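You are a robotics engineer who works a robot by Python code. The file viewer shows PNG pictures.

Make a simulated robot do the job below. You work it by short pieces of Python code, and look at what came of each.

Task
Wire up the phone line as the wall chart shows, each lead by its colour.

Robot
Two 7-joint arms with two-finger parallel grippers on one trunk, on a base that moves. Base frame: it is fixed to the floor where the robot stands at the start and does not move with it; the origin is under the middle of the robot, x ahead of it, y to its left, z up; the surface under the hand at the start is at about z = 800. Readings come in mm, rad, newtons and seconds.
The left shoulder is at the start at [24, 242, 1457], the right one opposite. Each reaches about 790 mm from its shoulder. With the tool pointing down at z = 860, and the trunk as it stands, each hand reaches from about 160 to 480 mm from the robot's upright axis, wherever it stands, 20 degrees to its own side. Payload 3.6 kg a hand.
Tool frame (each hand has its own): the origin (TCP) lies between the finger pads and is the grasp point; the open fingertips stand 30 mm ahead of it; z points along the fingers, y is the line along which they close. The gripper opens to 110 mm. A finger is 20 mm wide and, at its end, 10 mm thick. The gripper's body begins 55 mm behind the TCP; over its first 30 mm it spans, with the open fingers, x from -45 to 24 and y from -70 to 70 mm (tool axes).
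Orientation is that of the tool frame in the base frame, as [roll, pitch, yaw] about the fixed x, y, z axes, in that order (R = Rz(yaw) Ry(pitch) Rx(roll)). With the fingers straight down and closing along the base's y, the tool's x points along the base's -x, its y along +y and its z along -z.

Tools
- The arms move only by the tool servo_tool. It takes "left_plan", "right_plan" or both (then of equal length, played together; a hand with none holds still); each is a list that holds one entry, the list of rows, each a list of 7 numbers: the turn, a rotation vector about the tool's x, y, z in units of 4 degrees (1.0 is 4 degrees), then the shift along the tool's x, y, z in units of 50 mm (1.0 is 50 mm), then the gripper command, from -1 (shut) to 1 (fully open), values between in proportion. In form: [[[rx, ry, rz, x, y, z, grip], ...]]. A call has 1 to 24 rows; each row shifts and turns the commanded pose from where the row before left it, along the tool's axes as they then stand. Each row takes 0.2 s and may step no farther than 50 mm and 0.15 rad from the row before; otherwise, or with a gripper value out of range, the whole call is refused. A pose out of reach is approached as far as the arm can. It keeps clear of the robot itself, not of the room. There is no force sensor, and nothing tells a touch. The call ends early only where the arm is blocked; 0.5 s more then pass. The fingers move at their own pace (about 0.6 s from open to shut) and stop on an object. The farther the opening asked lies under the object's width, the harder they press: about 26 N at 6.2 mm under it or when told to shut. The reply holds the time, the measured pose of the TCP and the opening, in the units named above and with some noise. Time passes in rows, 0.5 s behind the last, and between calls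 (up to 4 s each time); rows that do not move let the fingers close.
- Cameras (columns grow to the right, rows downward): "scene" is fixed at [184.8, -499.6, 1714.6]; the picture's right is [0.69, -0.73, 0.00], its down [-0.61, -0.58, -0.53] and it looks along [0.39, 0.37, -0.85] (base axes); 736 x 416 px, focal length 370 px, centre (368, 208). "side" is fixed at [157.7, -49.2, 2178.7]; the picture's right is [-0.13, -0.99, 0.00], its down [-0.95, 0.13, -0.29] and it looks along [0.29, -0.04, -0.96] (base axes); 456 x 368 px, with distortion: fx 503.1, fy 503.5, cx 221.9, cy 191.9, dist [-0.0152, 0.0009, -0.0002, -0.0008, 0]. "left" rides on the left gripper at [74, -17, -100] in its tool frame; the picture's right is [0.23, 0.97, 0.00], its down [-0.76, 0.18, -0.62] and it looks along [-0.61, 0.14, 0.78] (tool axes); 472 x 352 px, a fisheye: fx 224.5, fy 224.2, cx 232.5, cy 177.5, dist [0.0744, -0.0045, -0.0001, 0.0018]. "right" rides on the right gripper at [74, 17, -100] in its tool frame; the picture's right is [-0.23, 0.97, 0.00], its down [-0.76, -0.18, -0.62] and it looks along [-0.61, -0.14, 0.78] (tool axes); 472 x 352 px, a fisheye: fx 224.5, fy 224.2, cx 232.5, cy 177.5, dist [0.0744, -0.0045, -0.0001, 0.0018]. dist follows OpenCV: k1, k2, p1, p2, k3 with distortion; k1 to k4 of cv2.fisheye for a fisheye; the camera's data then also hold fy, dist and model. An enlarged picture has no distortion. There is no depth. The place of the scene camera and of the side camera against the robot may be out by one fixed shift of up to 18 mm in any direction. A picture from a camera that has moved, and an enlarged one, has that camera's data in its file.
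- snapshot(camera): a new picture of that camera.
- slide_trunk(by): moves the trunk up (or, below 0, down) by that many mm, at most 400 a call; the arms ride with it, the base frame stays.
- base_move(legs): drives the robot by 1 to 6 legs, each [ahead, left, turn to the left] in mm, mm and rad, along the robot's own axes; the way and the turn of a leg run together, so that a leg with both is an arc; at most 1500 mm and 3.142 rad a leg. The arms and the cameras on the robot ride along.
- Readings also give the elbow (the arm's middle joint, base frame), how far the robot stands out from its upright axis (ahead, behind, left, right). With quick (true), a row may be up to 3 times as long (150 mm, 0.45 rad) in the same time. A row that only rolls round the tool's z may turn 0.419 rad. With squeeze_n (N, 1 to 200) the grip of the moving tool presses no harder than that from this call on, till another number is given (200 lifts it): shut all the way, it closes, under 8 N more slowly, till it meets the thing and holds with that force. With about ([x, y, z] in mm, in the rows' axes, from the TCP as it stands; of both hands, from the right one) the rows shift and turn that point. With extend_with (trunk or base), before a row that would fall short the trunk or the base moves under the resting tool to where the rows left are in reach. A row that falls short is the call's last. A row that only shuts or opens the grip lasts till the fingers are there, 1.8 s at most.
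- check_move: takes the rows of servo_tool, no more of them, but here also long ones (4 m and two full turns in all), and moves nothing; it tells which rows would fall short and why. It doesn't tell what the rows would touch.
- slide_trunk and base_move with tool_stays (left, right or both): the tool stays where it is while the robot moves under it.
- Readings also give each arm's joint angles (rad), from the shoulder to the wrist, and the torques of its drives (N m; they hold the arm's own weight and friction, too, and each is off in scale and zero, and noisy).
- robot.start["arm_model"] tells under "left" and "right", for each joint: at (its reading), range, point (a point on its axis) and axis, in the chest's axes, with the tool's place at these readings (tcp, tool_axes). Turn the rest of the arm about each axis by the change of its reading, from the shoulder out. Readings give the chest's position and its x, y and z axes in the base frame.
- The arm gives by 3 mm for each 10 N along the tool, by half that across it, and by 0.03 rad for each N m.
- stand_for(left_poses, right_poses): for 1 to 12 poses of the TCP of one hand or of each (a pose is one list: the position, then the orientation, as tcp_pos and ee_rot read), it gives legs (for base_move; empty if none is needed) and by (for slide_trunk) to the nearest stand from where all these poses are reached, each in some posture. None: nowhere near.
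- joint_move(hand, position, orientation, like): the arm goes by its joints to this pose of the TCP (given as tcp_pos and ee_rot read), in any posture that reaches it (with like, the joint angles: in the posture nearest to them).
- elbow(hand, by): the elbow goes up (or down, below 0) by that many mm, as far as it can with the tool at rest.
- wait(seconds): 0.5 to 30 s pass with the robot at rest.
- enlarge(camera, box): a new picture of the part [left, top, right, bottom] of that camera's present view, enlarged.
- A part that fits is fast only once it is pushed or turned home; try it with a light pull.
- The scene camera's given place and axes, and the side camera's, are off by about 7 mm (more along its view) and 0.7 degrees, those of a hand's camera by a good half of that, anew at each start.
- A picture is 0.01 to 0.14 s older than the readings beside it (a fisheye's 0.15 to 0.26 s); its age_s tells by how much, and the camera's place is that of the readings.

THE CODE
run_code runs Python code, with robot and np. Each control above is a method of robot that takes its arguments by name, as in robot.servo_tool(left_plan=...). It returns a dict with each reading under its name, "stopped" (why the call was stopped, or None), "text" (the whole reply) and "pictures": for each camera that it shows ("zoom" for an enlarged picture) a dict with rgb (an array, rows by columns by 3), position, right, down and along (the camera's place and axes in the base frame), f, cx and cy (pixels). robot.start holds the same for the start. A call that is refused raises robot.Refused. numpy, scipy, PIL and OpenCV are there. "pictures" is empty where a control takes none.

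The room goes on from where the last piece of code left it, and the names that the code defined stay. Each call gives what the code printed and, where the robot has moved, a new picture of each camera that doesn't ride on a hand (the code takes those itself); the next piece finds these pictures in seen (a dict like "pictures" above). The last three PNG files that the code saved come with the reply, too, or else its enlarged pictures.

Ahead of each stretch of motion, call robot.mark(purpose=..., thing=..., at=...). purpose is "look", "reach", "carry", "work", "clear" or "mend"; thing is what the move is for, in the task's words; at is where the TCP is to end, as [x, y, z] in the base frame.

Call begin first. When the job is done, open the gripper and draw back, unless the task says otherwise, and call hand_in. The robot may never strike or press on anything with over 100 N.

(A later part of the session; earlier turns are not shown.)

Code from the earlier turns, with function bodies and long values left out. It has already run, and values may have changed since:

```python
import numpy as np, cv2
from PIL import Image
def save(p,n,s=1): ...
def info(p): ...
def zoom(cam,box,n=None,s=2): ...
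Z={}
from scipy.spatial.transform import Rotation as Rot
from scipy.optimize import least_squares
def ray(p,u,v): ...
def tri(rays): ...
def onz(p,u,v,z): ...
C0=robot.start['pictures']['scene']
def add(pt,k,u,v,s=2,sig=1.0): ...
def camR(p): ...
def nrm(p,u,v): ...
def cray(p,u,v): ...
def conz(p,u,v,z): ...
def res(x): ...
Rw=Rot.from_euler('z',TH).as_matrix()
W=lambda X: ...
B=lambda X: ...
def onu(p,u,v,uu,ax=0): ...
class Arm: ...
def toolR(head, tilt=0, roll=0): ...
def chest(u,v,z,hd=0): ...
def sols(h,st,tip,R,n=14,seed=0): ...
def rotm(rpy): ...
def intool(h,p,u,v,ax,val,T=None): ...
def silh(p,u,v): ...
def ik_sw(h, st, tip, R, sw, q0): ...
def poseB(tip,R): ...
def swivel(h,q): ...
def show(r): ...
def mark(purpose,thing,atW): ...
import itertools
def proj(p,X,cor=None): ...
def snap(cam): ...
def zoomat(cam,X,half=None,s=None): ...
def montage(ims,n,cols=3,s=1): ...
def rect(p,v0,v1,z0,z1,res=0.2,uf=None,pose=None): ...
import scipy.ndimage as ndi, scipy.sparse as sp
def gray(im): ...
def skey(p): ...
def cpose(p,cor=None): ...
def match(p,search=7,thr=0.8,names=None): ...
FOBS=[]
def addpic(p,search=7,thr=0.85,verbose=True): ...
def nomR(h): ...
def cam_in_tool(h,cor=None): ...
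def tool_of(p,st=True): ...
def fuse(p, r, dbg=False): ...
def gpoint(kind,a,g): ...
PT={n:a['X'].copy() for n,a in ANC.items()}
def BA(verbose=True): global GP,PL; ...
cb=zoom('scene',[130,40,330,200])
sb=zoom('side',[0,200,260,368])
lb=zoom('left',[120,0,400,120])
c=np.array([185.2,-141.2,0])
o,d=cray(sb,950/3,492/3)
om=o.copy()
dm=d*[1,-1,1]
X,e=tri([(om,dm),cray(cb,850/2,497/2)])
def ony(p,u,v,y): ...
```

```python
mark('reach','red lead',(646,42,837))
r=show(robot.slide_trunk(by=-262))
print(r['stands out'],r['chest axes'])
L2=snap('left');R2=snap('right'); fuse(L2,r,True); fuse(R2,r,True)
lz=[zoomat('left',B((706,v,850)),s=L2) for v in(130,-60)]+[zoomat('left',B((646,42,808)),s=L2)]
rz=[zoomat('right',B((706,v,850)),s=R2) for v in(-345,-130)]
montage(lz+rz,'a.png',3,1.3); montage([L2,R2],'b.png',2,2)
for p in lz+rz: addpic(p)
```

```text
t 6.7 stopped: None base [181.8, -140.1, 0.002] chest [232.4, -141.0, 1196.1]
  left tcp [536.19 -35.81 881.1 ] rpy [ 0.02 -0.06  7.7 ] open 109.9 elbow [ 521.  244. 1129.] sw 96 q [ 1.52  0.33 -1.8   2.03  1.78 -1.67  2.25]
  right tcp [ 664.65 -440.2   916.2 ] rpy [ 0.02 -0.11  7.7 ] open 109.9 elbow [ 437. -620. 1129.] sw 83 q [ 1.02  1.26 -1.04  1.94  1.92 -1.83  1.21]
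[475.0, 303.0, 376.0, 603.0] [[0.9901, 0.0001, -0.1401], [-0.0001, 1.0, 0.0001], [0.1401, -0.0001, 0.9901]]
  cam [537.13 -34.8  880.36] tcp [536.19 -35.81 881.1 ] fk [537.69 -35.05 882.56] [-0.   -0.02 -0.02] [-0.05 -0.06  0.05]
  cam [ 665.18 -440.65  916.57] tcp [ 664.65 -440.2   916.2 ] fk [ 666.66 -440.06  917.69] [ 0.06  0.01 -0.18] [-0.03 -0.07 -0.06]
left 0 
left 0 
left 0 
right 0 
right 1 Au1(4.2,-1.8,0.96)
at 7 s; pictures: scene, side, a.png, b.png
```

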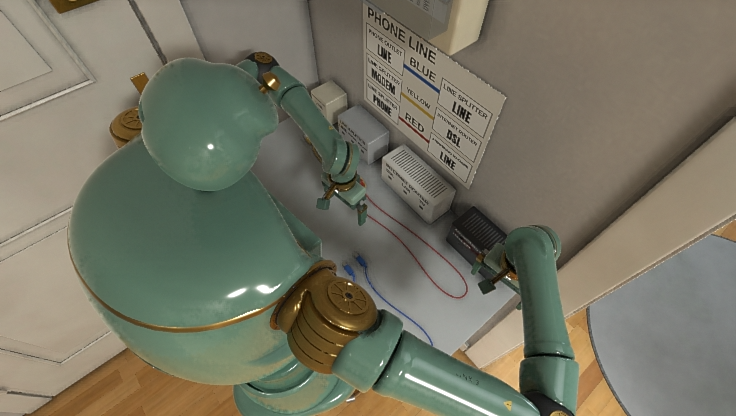

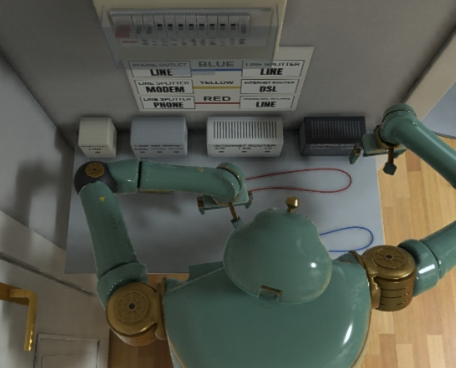

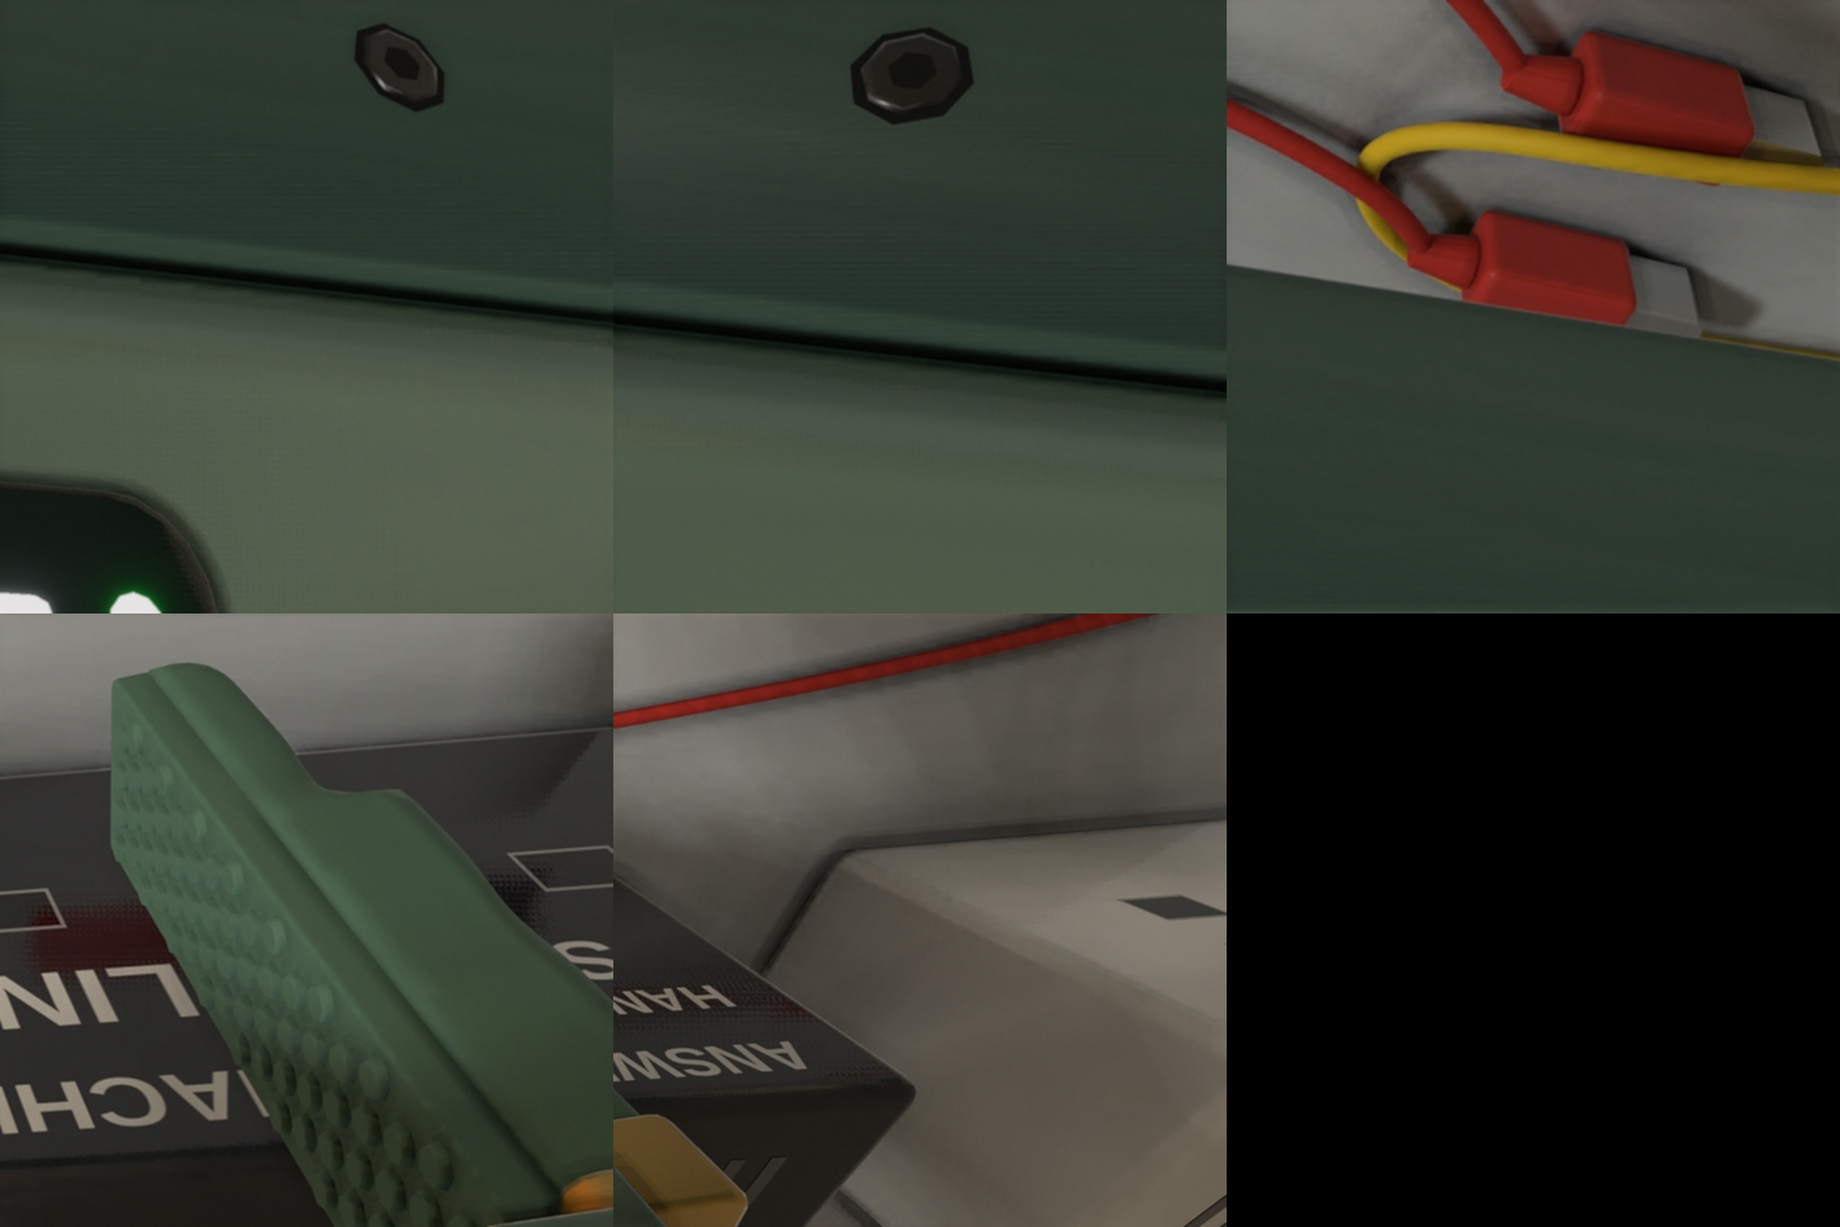

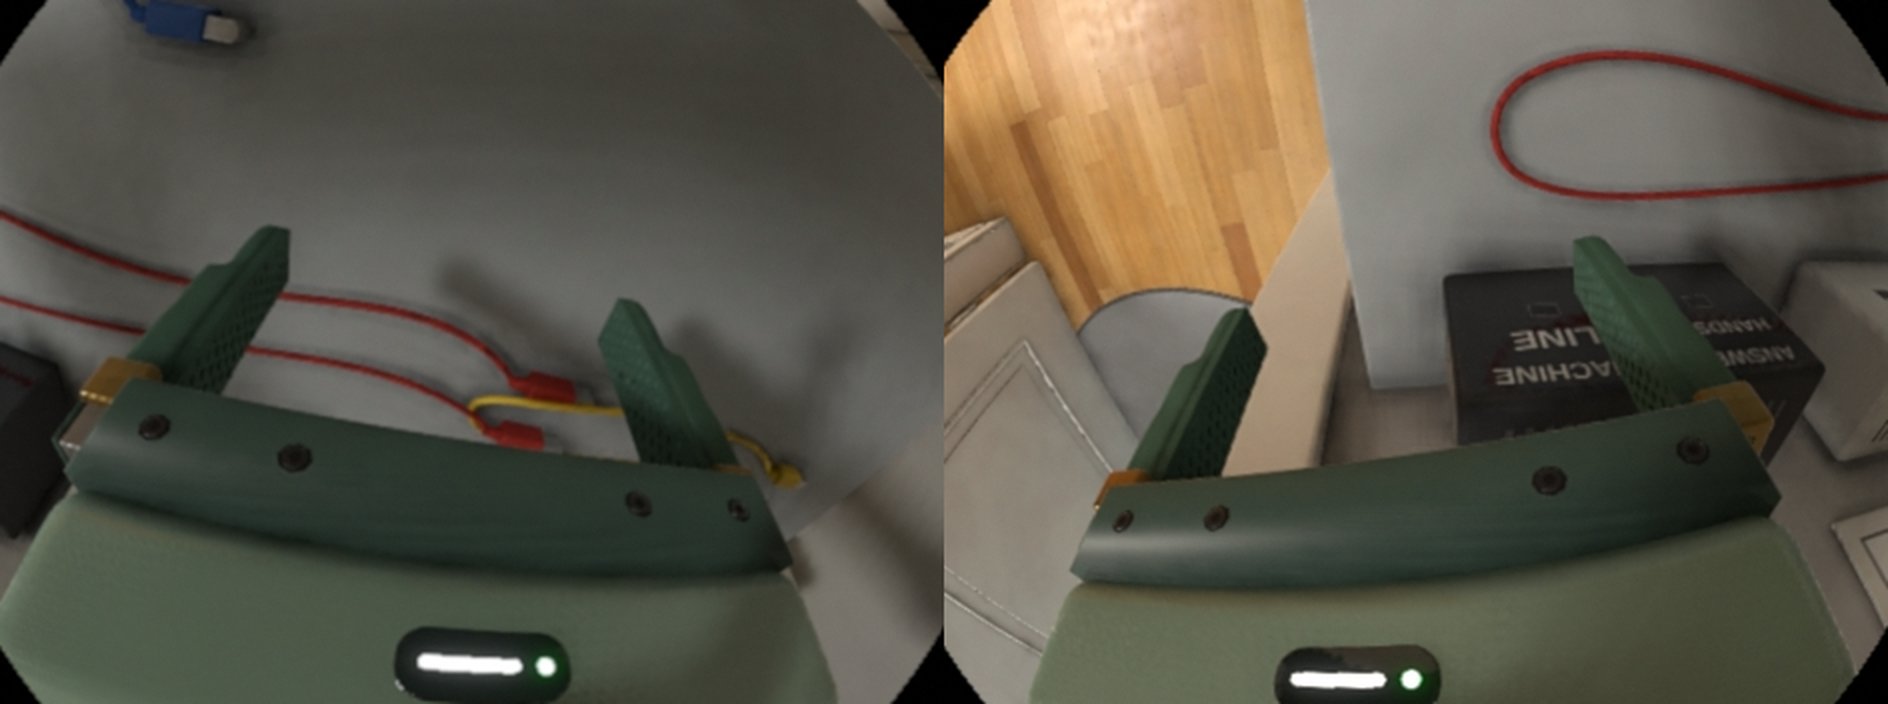

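```python
FOBS.pop()
from scipy.spatial.transform import Slerp
from scipy.interpolate import PchipInterpolator, CubicSpline
def poseW(r,h): return W(r[h+'_tcp_pos']),Rw.T@rotm(r[h+'_ee_rot'])
CMD={'left':[np.array([537.,-35.3,881.]),Rw.T@np.diag([-1.,1,-1]),110.],'right':[np.array([665.,-440.4,916.4]),Rw.T@np.diag([-1.,1,-1]),110.]}
def path(h,wps,n,ease=True,start=None):
    # wps: list of (pos,R,opening[,fraction]); smooth curve through them in n rows
    p0,R0_,g0=start or CMD[h]; Ps=np.array([p0]+[np.array(w[0],float) for w in wps]); Rs=[R0_]+[w[1] for w in wps]; gs=[g0]+[w[2] for w in wps]
    seg=np.array([max(np.linalg.norm(Ps[i+1]-Ps[i]),300*np.linalg.norm(cv2.Rodrigues(Rs[i+1]@Rs[i].T)[0]),1e-3) for i in range(len(wps))])
    t=np.r_[0,np.cumsum(seg)]/seg.sum()
    w=np.ones(n)
    if ease and n>=4: w[0]=.55; w[-1]=.4; w[-2]=.8
    s=np.clip(np.cumsum(w)/w.sum(),0,1)
    pos=PchipInterpolator(t,Ps)(s); rot=Slerp(t,Rot.from_matrix(Rs))(s).as_matrix(); g=np.interp(s,t,gs)
    return [(pos[i],rot[i],g[i]) for i in range(n)]
def rows(h,poses):
    p,R,g=CMD[h]; out=[]
    for p1,R1_,g1 in poses:
        rv=cv2.Rodrigues(R.T@R1_)[0].ravel(); d=R.T@(p1-p)
        assert np.linalg.norm(rv)<0.15 or (np.linalg.norm(rv[:2])<1e-6 and abs(rv[2])<0.41),rv
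        assert np.linalg.norm(d)<50,d
        out.append([float(x) for x in np.r_[rv/np.radians(4),d/50,np.clip(g1/55-1,-1,1)]]); p,R=p1,R1_
    return out
def go(left=None,right=None,check=False,**kw):
    a={}
    if left: a['left_plan']=[rows('left',left)]
    if right: a['right_plan']=[rows('right',right)]
    if check:
        r=robot.check_move(**a); print(r['text']); return r
    r=robot.servo_tool(**a,**kw)
    for h,l in(('left',left),('right',right)):
        if l: CMD[h]=list(l[-1])
    show(r)
    for h,l in(('left',left),('right',right)):
        if l: p,R=poseW(r,h); print('  err',h,p-CMD[h][0],np.degrees(cv2.Rodrigues(R@CMD[h][1].T)[0].ravel()))
    if r['stopped']: print(r['text'])
    return r
pr=path('right',[((640,-380,912),toolR(20),60),((630,-150,900),toolR(62),28),((644,36,872),toolR(90),28)],14)
pl=path('left',[((495,0,890),toolR(25),60),((480,15,895),toolR(35),28)],6); pl=pl+[pl[-1]]*8
go(left=pl,right=pr,check=True)
```

```text
every row is in reach
at 7 s; pictures: scene, side
```

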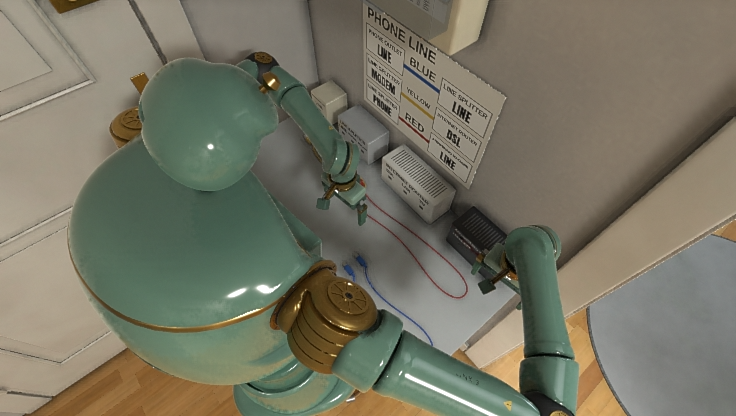

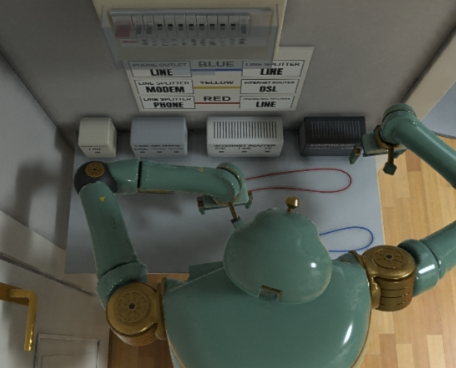

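```python
mark('reach','red lead',(644,36,872))
r=go(left=pl,right=pr)
R3=snap('right'); fuse(R3,r,True)
rz=[zoomat('right',B((646,44,806)),s=R3),zoomat('right',B((706,125,855)),s=R3),zoomat('right',B((706,-30,855)),s=R3)]
montage(rz,'a.png',3,1.3); save(R3,'b.png',2)
for p in rz: print(p['cam'],{n:np.round(x[1:],2).tolist() for n,x in match(p,thr=0.85).items()})
```

```text
t 9.9 stopped: None base [181.9, -140.1, 0.002] chest [232.8, -140.8, 1195.9]
  left tcp [480.26  15.64 896.  ] rpy [-0.09 -0.23 34.75] open 27.9 elbow [ 501.  293. 1151.] sw 100 q [ 1.6   0.5  -1.89  2.33  1.73 -1.65  2.85]
  right tcp [642.62  34.35 869.9 ] rpy [ 0.15  0.17 89.98] open 28.2 elbow [ 557. -241. 1044.] sw 60 q [ 1.17 -0.14 -1.26  1.2   1.64 -2.09  0.48]
  err left [0.26 0.64 1.  ] [ 0.06 -0.24 -0.25]
  err right [-1.38 -1.65 -2.1 ] [-0.17  0.15 -0.02]
  cam [642.98  35.42 869.9 ] tcp [642.62  34.35 869.9 ] fk [644.23  34.37 870.62] [ 0.05  0.07 -0.13] [-0.01 -0.03 -0.01]
right {}
right {}
right {'DSL': [3.59, -3.94, 0.99], 'Rt1': [3.52, -3.25, 0.95]}
at 10 s; pictures: scene, side, a.png, b.png
```

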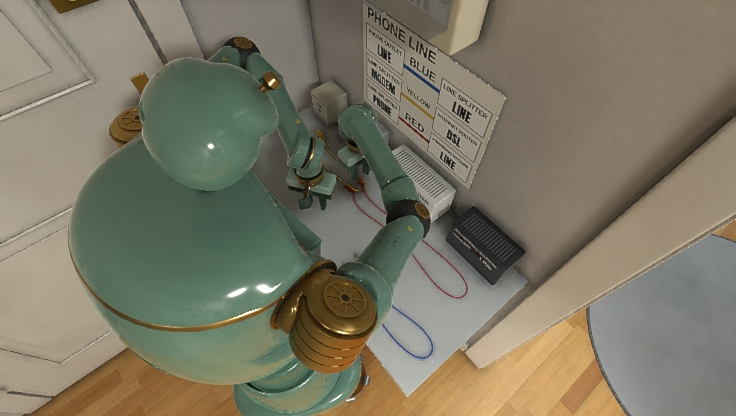

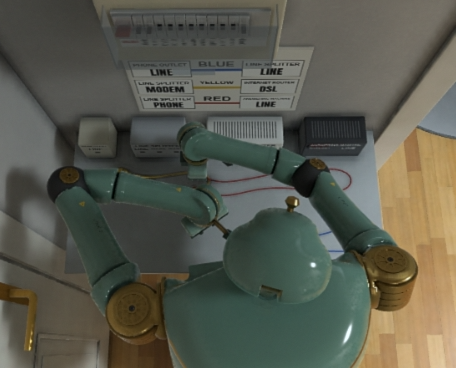

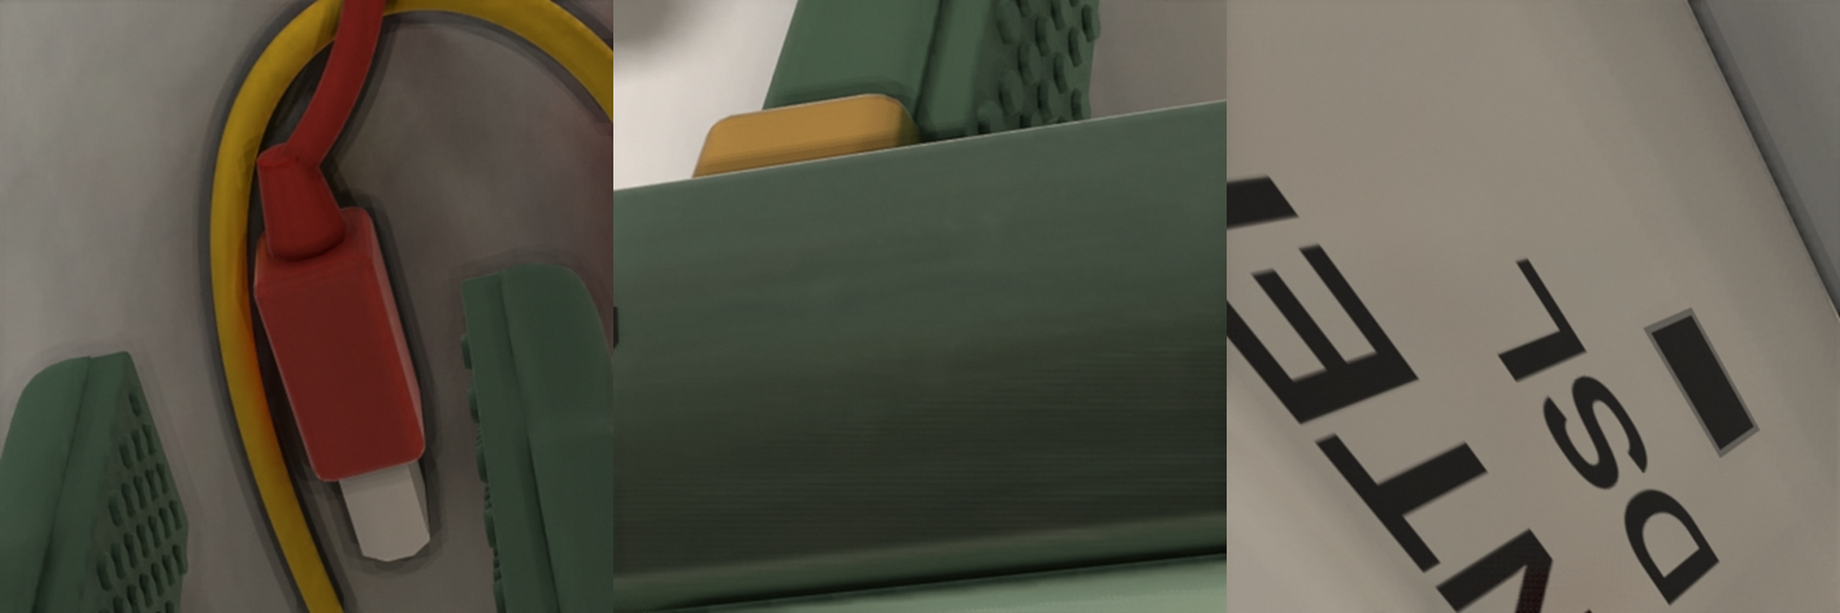

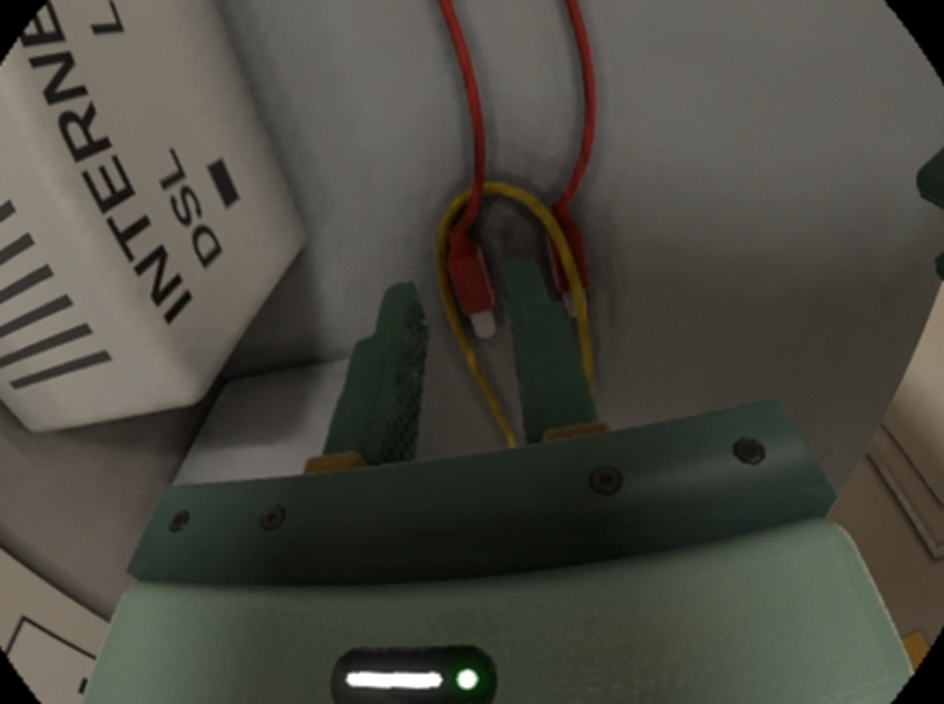

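```python
from scipy.spatial import ConvexHull
DIM=np.array([26.,15.,13.,1.2])
_s=np.array([[np.cos(a)*np.cos(b),np.sin(a)*np.cos(b),np.sin(b)] for a in np.linspace(0,np.pi/2,4) for b in np.linspace(0,np.pi/2,4)])
def bodypts(dim):
    L,Wd,H,r=dim; base=np.array([L/2-r,Wd/2-r,H/2-r])+_s*r
    return np.concatenate([base*np.array(sg) for sg in itertools.product([1,-1],repeat=3)])
def chroma(im,col):
    im=im.astype(np.float32); R_,G_,B_=im[...,0],im[...,1],im[...,2]
    if col=='R': return np.clip((R_-G_)-1.0*np.clip(G_-B_,0,None),0,None)
    if col=='Y': return np.clip(G_-B_-0.1*G_,0,None)
    return np.clip(B_-R_,0,None)
def plugR(a): return Rot.from_euler('xyz',a,degrees=True).as_matrix()
def toimg(p,x,pts): return proj(p,(pts@plugR(x[3:6]).T+x[:3])@Rw.T)
def edges(p,x,col,dim,rng=2.5):
    uv=toimg(p,x,bodypts(dim)); hv=uv[ConvexHull(uv).vertices]; C=chroma(p['rgb'],col); out=[]
    sc=np.linalg.norm(np.ptp(uv,axis=0))/30; n=max(rng*sc,5); ts=np.arange(-n-3,n+3,0.5)
    cone=toimg(p,x,np.array([[-dim[0]/2-a,b*r_,c*r_] for a,r_ in((0,5),(11,3.5)) for b,c in((1,0),(-1,0),(0,1),(0,-1),(.7,.7),(-.7,.7),(.7,-.7),(-.7,-.7))])); ch=ConvexHull(cone).equations
    for a,b in zip(hv,np.roll(hv,-1,0)):
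        l=np.linalg.norm(b-a)
        if l<2.5*sc: continue
        nn=np.array([b[1]-a[1],a[0]-b[0]])/l
        for t in np.linspace(.12,.88,max(3,int(l/sc/1.5))):
            q=a+(b-a)*t
            if (ch[:,:2]@q+ch[:,2]).max()<0.8*sc: continue
            pts=q+ts[:,None]*nn-0.5; pr=ndi.map_coordinates(C,[pts[:,1],pts[:,0]],order=1,cval=-1)
            if pr.min()<0 or pr.max()<14 or pr[-4:].mean()>0.4*pr.max(): continue
            lo=pr[-4:].mean(); i=np.where(pr>lo+max(0.22*(pr.max()-lo),6))[0]
            if not len(i): continue
            i=i[-1]; ins=pr[max(0,i-8):i+1].max(); th=(ins+lo)/2; j=np.where(pr[:i+4]>th)[0][-1]
            if j+1>=len(pr): continue
            out.append(q+(ts[j]+0.5*(pr[j]-th)/max(pr[j]-pr[j+1],1e-6))*nn)
    return np.array(out).reshape(-1,2),sc
def hulld(p,x,dim,E):
    eq=ConvexHull(toimg(p,x,bodypts(dim))).equations; return (E@eq[:,:2].T+eq[:,2]).max(1)
def fitplug(pics,x0,col,sig=(5,5,5,3,3,10),fitdim=False,rngs=(3,1.5,1.0),verbose=True):
    x=np.array(x0,float); x0=x.copy(); dim=DIM.copy()
    for rng in rngs:
        Es=[edges(p,x,col,dim,rng) for p in pics]
        def f(y):
            d=y[6:] if fitdim else dim
            o=[hulld(p,y,d,E)/max(0.15*sc,0.5) for p,(E,sc) in zip(pics,Es) if len(E)]+[(y[:6]-x0)/np.array(sig)]
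            if fitdim: o.append((d-DIM)/[3,3,3,.3])
            return np.concatenate(o)
        s=least_squares(f,np.r_[x,dim] if fitdim else x,loss='soft_l1',diff_step=None,x_scale=1.0); x=s.x[:6]
        if fitdim: dim=s.x[6:]
    if verbose: print('plug',x,'dim',dim,'n',[len(E) for E,_ in Es],'med',np.median(np.abs(s.fun)).round(2))
    return (x,dim) if fitdim else x
NOSE=dict(L=14.,W=11.,H=8.,c=2.5)
def nosepts(dim=None):
    a=(DIM if dim is None else dim)[0]/2; L,Wn,Hn,c=NOSE['L'],NOSE['W']/2,NOSE['H']/2,NOSE['c']; k=NOSE.get('k',c*0.7)
    ring=lambda x,w,h:[[x,w,h],[x,-w,h],[x,-w,-h],[x,w,-h]]
    return np.array(ring(a,Wn,Hn)+ring(a+L-c,Wn,Hn)+ring(a+L,Wn-k,Hn-k))
def overlay(p,x,dim=None,s=2,crop=True,extra=None):
    dim=DIM if dim is None else dim
    im=cv2.resize(p['rgb'],None,fx=s,fy=s,interpolation=cv2.INTER_CUBIC); uv=toimg(p,x,bodypts(dim))*s; S=16
    pl=lambda q,c,cl=True: cv2.polylines(im,[np.round((q-0.5)*S).astype(np.int32)],cl,c,1,cv2.LINE_AA,4)
    pl(uv[ConvexHull(uv).vertices],(255,255,255)); N=toimg(p,x,nosepts(dim))*s
    pl(N[ConvexHull(N).vertices],(0,255,255))
    for q,c in (extra or []): pl(proj(p,np.array(q)@Rw.T)*s,c)
    if crop:
        c=np.r_[uv,N].mean(0); h=int(max(np.ptp(np.r_[uv,N],axis=0).max()*0.8,60)); im=cv2.getRectSubPix(im,(2*h,2*h),tuple(map(float,c))); im=cv2.resize(im,(600,600),interpolation=cv2.INTER_CUBIC)
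    return im
pics=[Z[k] for k in('r3','l2','c3','s4')]
xb,db=fitplug(pics,np.r_[PT['Bn'],0,0,90],'B',fitdim=True)
xb2,db2=fitplug(pics,np.r_[PT['Bf'],0,0,90],'B',fitdim=True)
montage([overlay(p,xb,db,4) for p in pics],'a.png',2)
R3b=snap('right'); print(R3['position'],R3b['position'])
rz=[zoomat('right',B((646,44,806)),s=R3b),zoomat('right',B((706,-50,865)),half=60,s=R3b),zoomat('right',B((706,-110,865)),half=50,s=R3b)]
for p in rz+[R3b]: print(p['cam'],{n:np.round(x[1:],2).tolist() for n,x in match(p,thr=0.85).items()})
montage(rz,'b.png',3,1.3)
```

```text
plug [ 448.42 -163.47  804.57   -0.81    4.98   89.89] dim [25.13 12.54 14.62  1.12] n [35, 28, 30, 36] med 0.34
plug [ 488.39 -162.94  804.93    0.36    2.46   89.55] dim [24.93 12.38 13.97  0.92] n [35, 29, 33, 40] med 0.47
[ 615.2 -121.9  970.2] [ 615.2 -121.9  970.2]
right {}
right {'DSL': [3.68, -4.01, 0.99], 'LAN': [1.39, -3.97, 0.99], 'Rt2': [1.17, -3.32, 0.97]}
right {'LAN': [1.37, -3.96, 0.99], 'Rt2': [1.16, -3.31, 0.97]}
right {'DSL': [3.65, -4.03, 0.99], 'Rt1': [3.56, -3.33, 0.96], 'Ru1': [3.55, -2.57, 0.95]}
at 10 s; pictures: a.png, b.png
```

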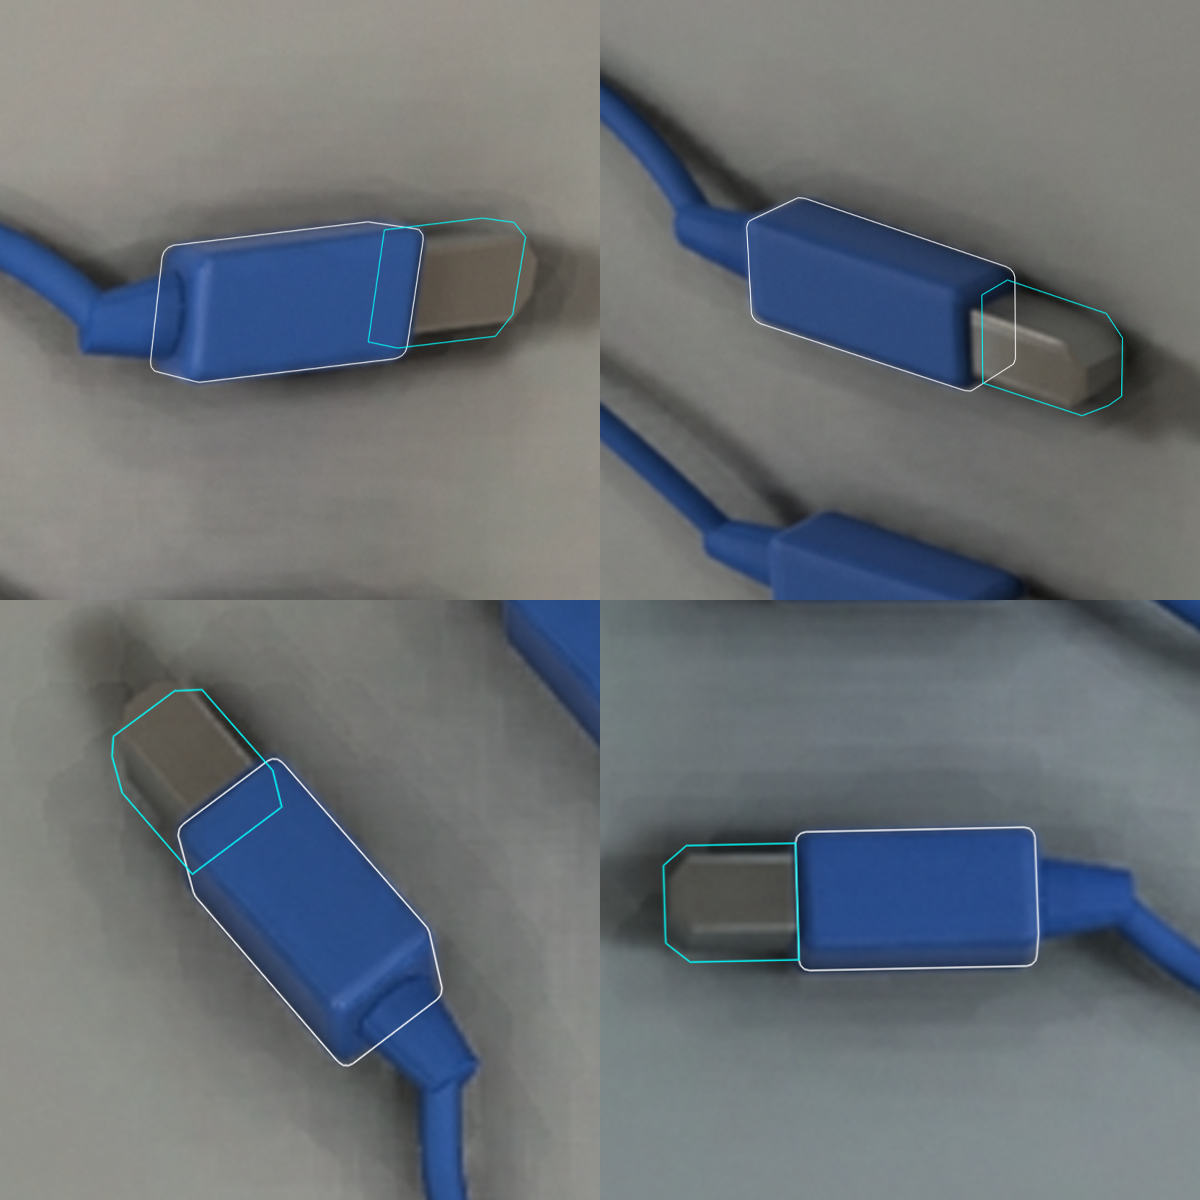

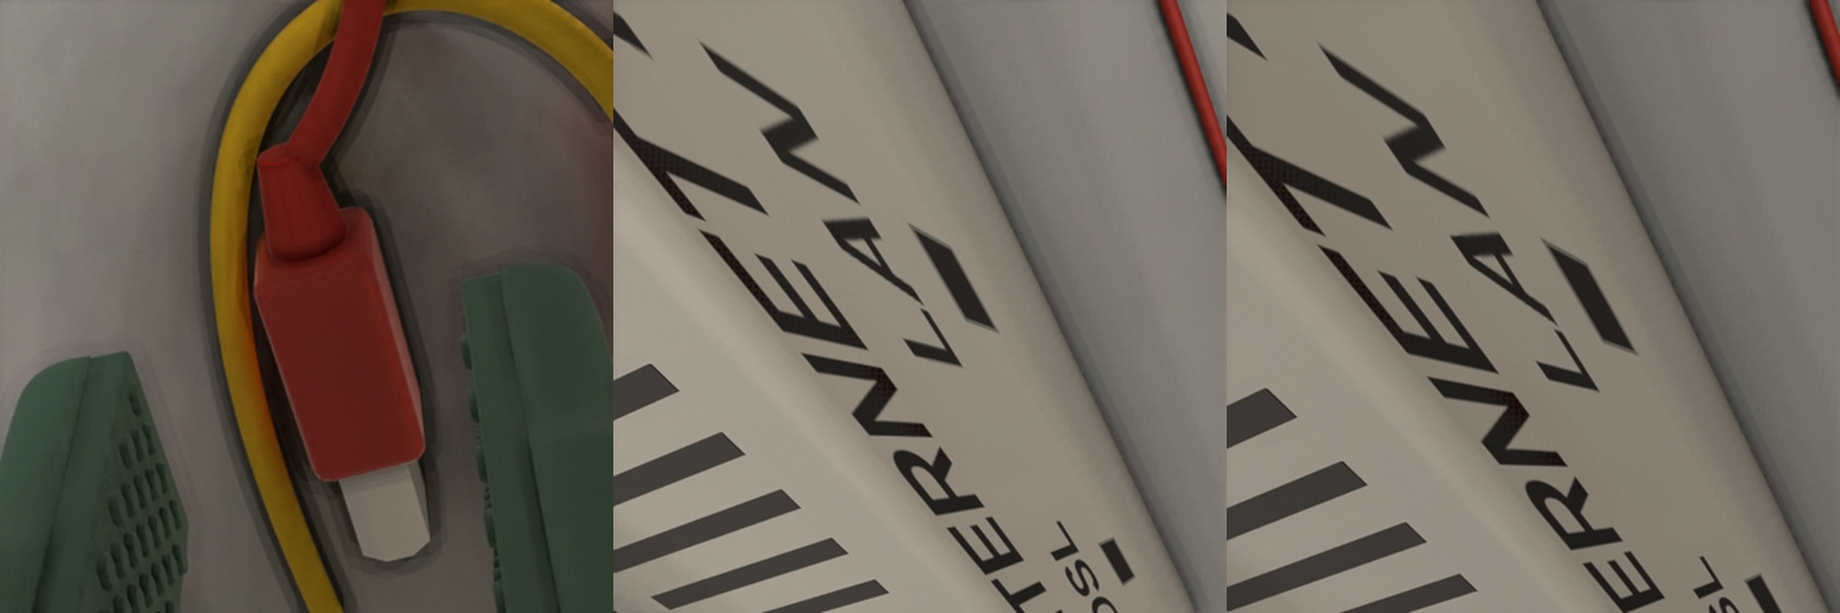

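```python
def crop(p,X,half,s=6,gain=1.0):
    u,v=proj(p,B(X)); l,t=int(u-half),int(v-half); im=cv2.getRectSubPix(p['rgb'],(2*half,2*half),(l+half-0.5,t+half-0.5))
    im=cv2.resize(im,(2*half*s,2*half*s),interpolation=cv2.INTER_CUBIC).astype(np.float32)
    lo,hi=np.percentile(im,[0.5,99.8]); im=np.clip((im-lo)/(hi-lo)*255,0,255).astype(np.uint8)
    return im,(l,t,s)
Xn=xb[:3]+[0,17,0]
cr=[crop(Z[k],Xn,h,s) for k,h,s in(('r3',45,8),('l2',45,8),('c3',36,10),('s4',30,12))]
montage([c[0] for c in cr],'a.png',2); print([c[1] for c in cr])
l2z=lz[2]; c2=crop(l2z,np.array([605,60,806]),70,6); Image.fromarray(c2[0]).save('b.png'); print(c2[1])
c3=crop(rz[0],np.array([646,62,806]),70,6); Image.fromarray(c3[0]).save('c.png'); print(c3[1])
```

```text
[(213, 162, 8), (267, 162, 8), (212, 115, 10), (62, 201, 12)]
(332, 43, 6)
(195, 283, 6)
at 10 s; pictures: a.png, b.png, c.png
```

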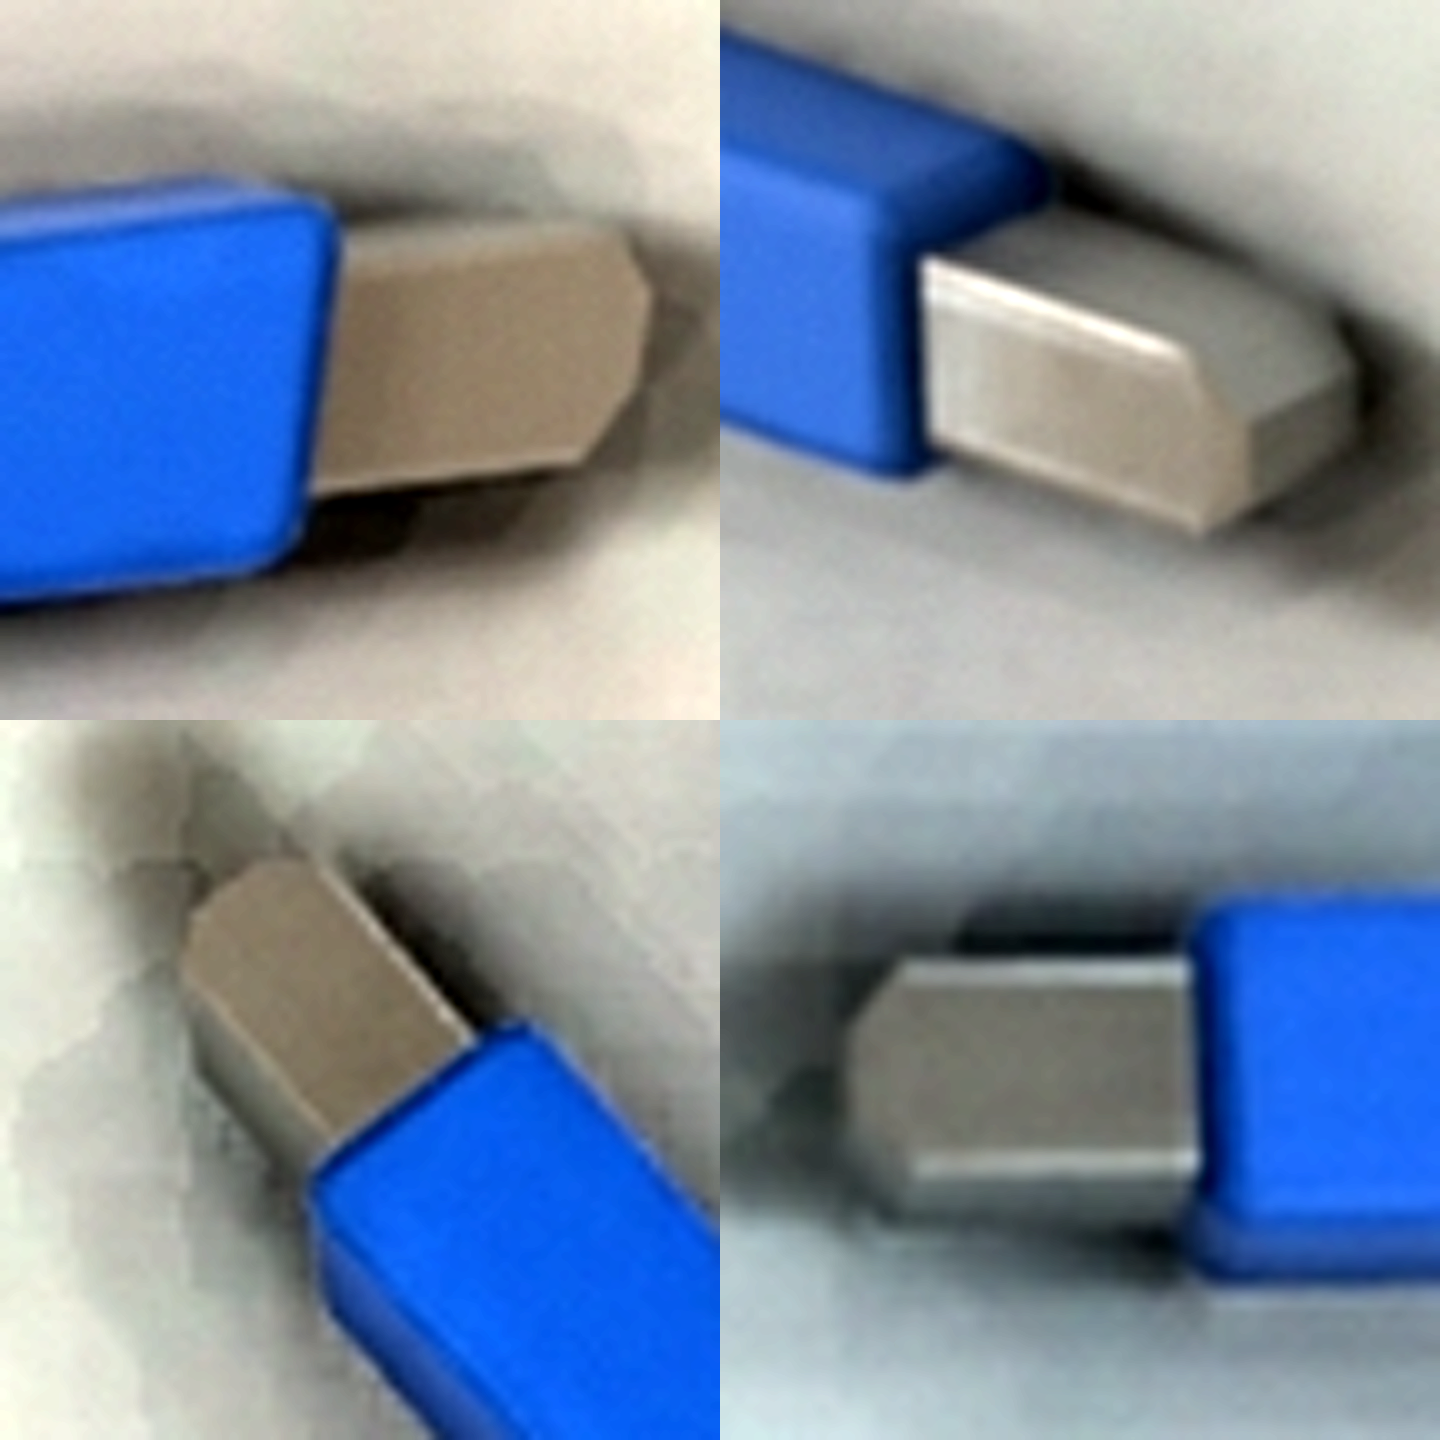

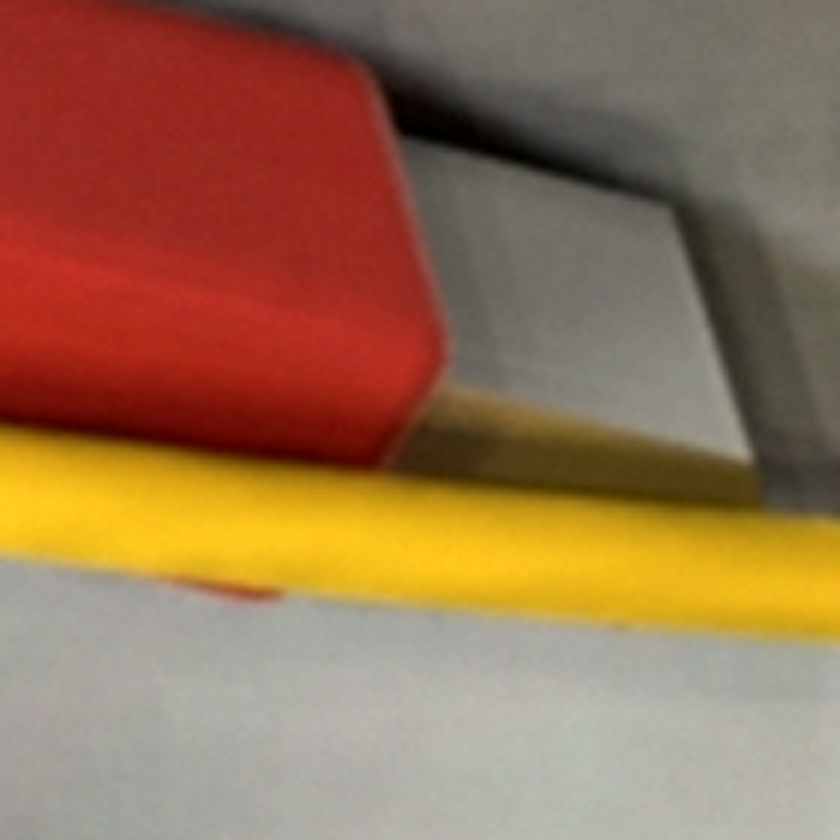

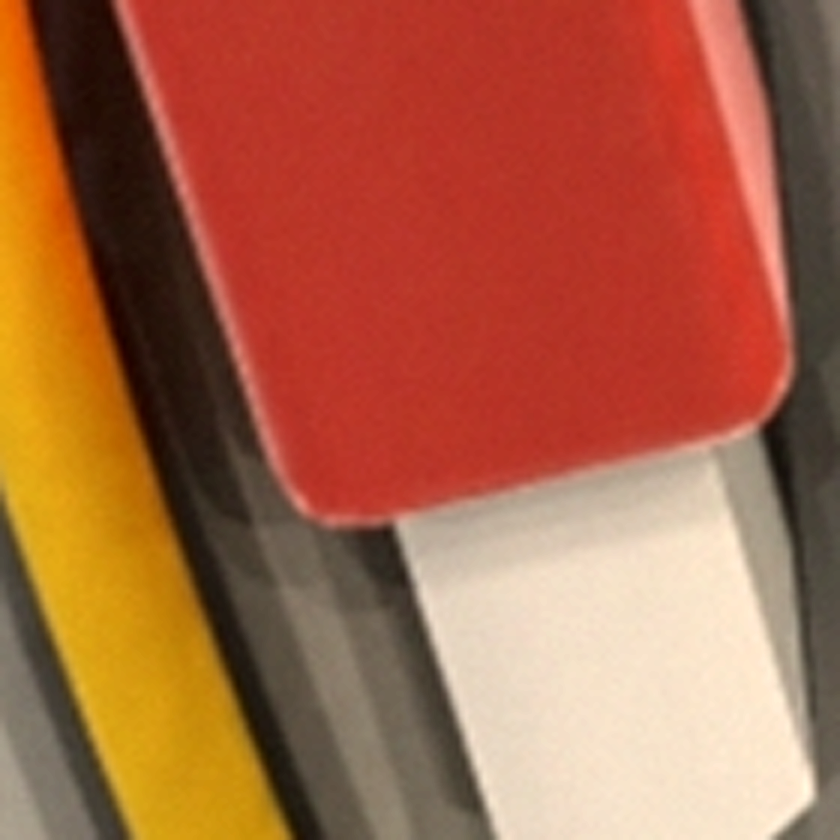

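```python
def cp(i,x,y):
    l,t,s=cr[i][1]; return (l+(x-720*(i%2))/s,t+(y-720*(i//2))/s)
ks=['r3','l2','c3','s4']
def T3(*a): X,e=tri([cray(Z[ks[i]],*cp(i,x,y)) for i,x,y in a]); return W(X),e
print('near shoulder top',T3((0,625,250),(1,1185,350),(3,915,1175)))
print('far shoulder top',T3((0,578,462),(1,1200,535),(2,312,858),(3,905,957)))
print('tip near top',T3((0,652,290),(1,1250,430),(2,190,915)))
print('tip far top',T3((0,640,385),(1,1247,505),(2,258,862),(3,848,1035)))
def onp(p,uv,ax,val): return onu(p,uv[0],uv[1],val,ax)
Xt=T3((0,652,290),(1,1250,430),(2,190,915))[0]
print('tip bottom',onp(Z['l2'],cp(1,1355,370),1,Xt[1]),'top',onp(Z['l2'],cp(1,1250,430),1,Xt[1]))
print('L2 view',[onp(l2z,(332+x/6,43+y/6),0,600.7) for x,y in[(672,207),(752,462),(400,133),(445,380)]])
print('L2 body',[onp(l2z,(332+x/6,43+y/6),0,598.7) for x,y in[(360,57),(448,345)]])
im,ok=rect(rz[1],-14,-40,853,833,0.04); Image.fromarray(im).save('a.png')
p=zoomat('right',B((706,-23,839)),half=20,s=R3b); im,ok=rect(p,-10,-36,849,829,0.04); Image.fromarray(im).save('a.png'); save(p,'b.png',2)
```

```text
near shoulder top (array([ 444.03, -139.19,  810.97]), [0.7, 0.4, 0.3])
far shoulder top (array([ 451.98, -138.97,  810.54]), [0.3, 0.2, 0.4, 0.3])
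tip near top (array([ 446.35, -137.09,  809.89]), [0.1, 0.2, 0.2])
tip far top (array([ 449.68, -137.03,  810.15]), [0.1, 0.1, 0.3, 0.4])
tip bottom [ 446.23 -137.09  799.86] top [ 446.56 -137.09  809.85]
L2 view [array([600.7,  69. , 796.7]), array([600.7 ,  68.9 , 808.67]), array([600.7 ,  58.57, 797.13]), array([600.7 ,  57.57, 809.07])]
L2 body [array([598.7 ,  56.08, 796.45]), array([598.7 ,  56.34, 809.85])]
at 10 s; pictures: a.png, b.png
```

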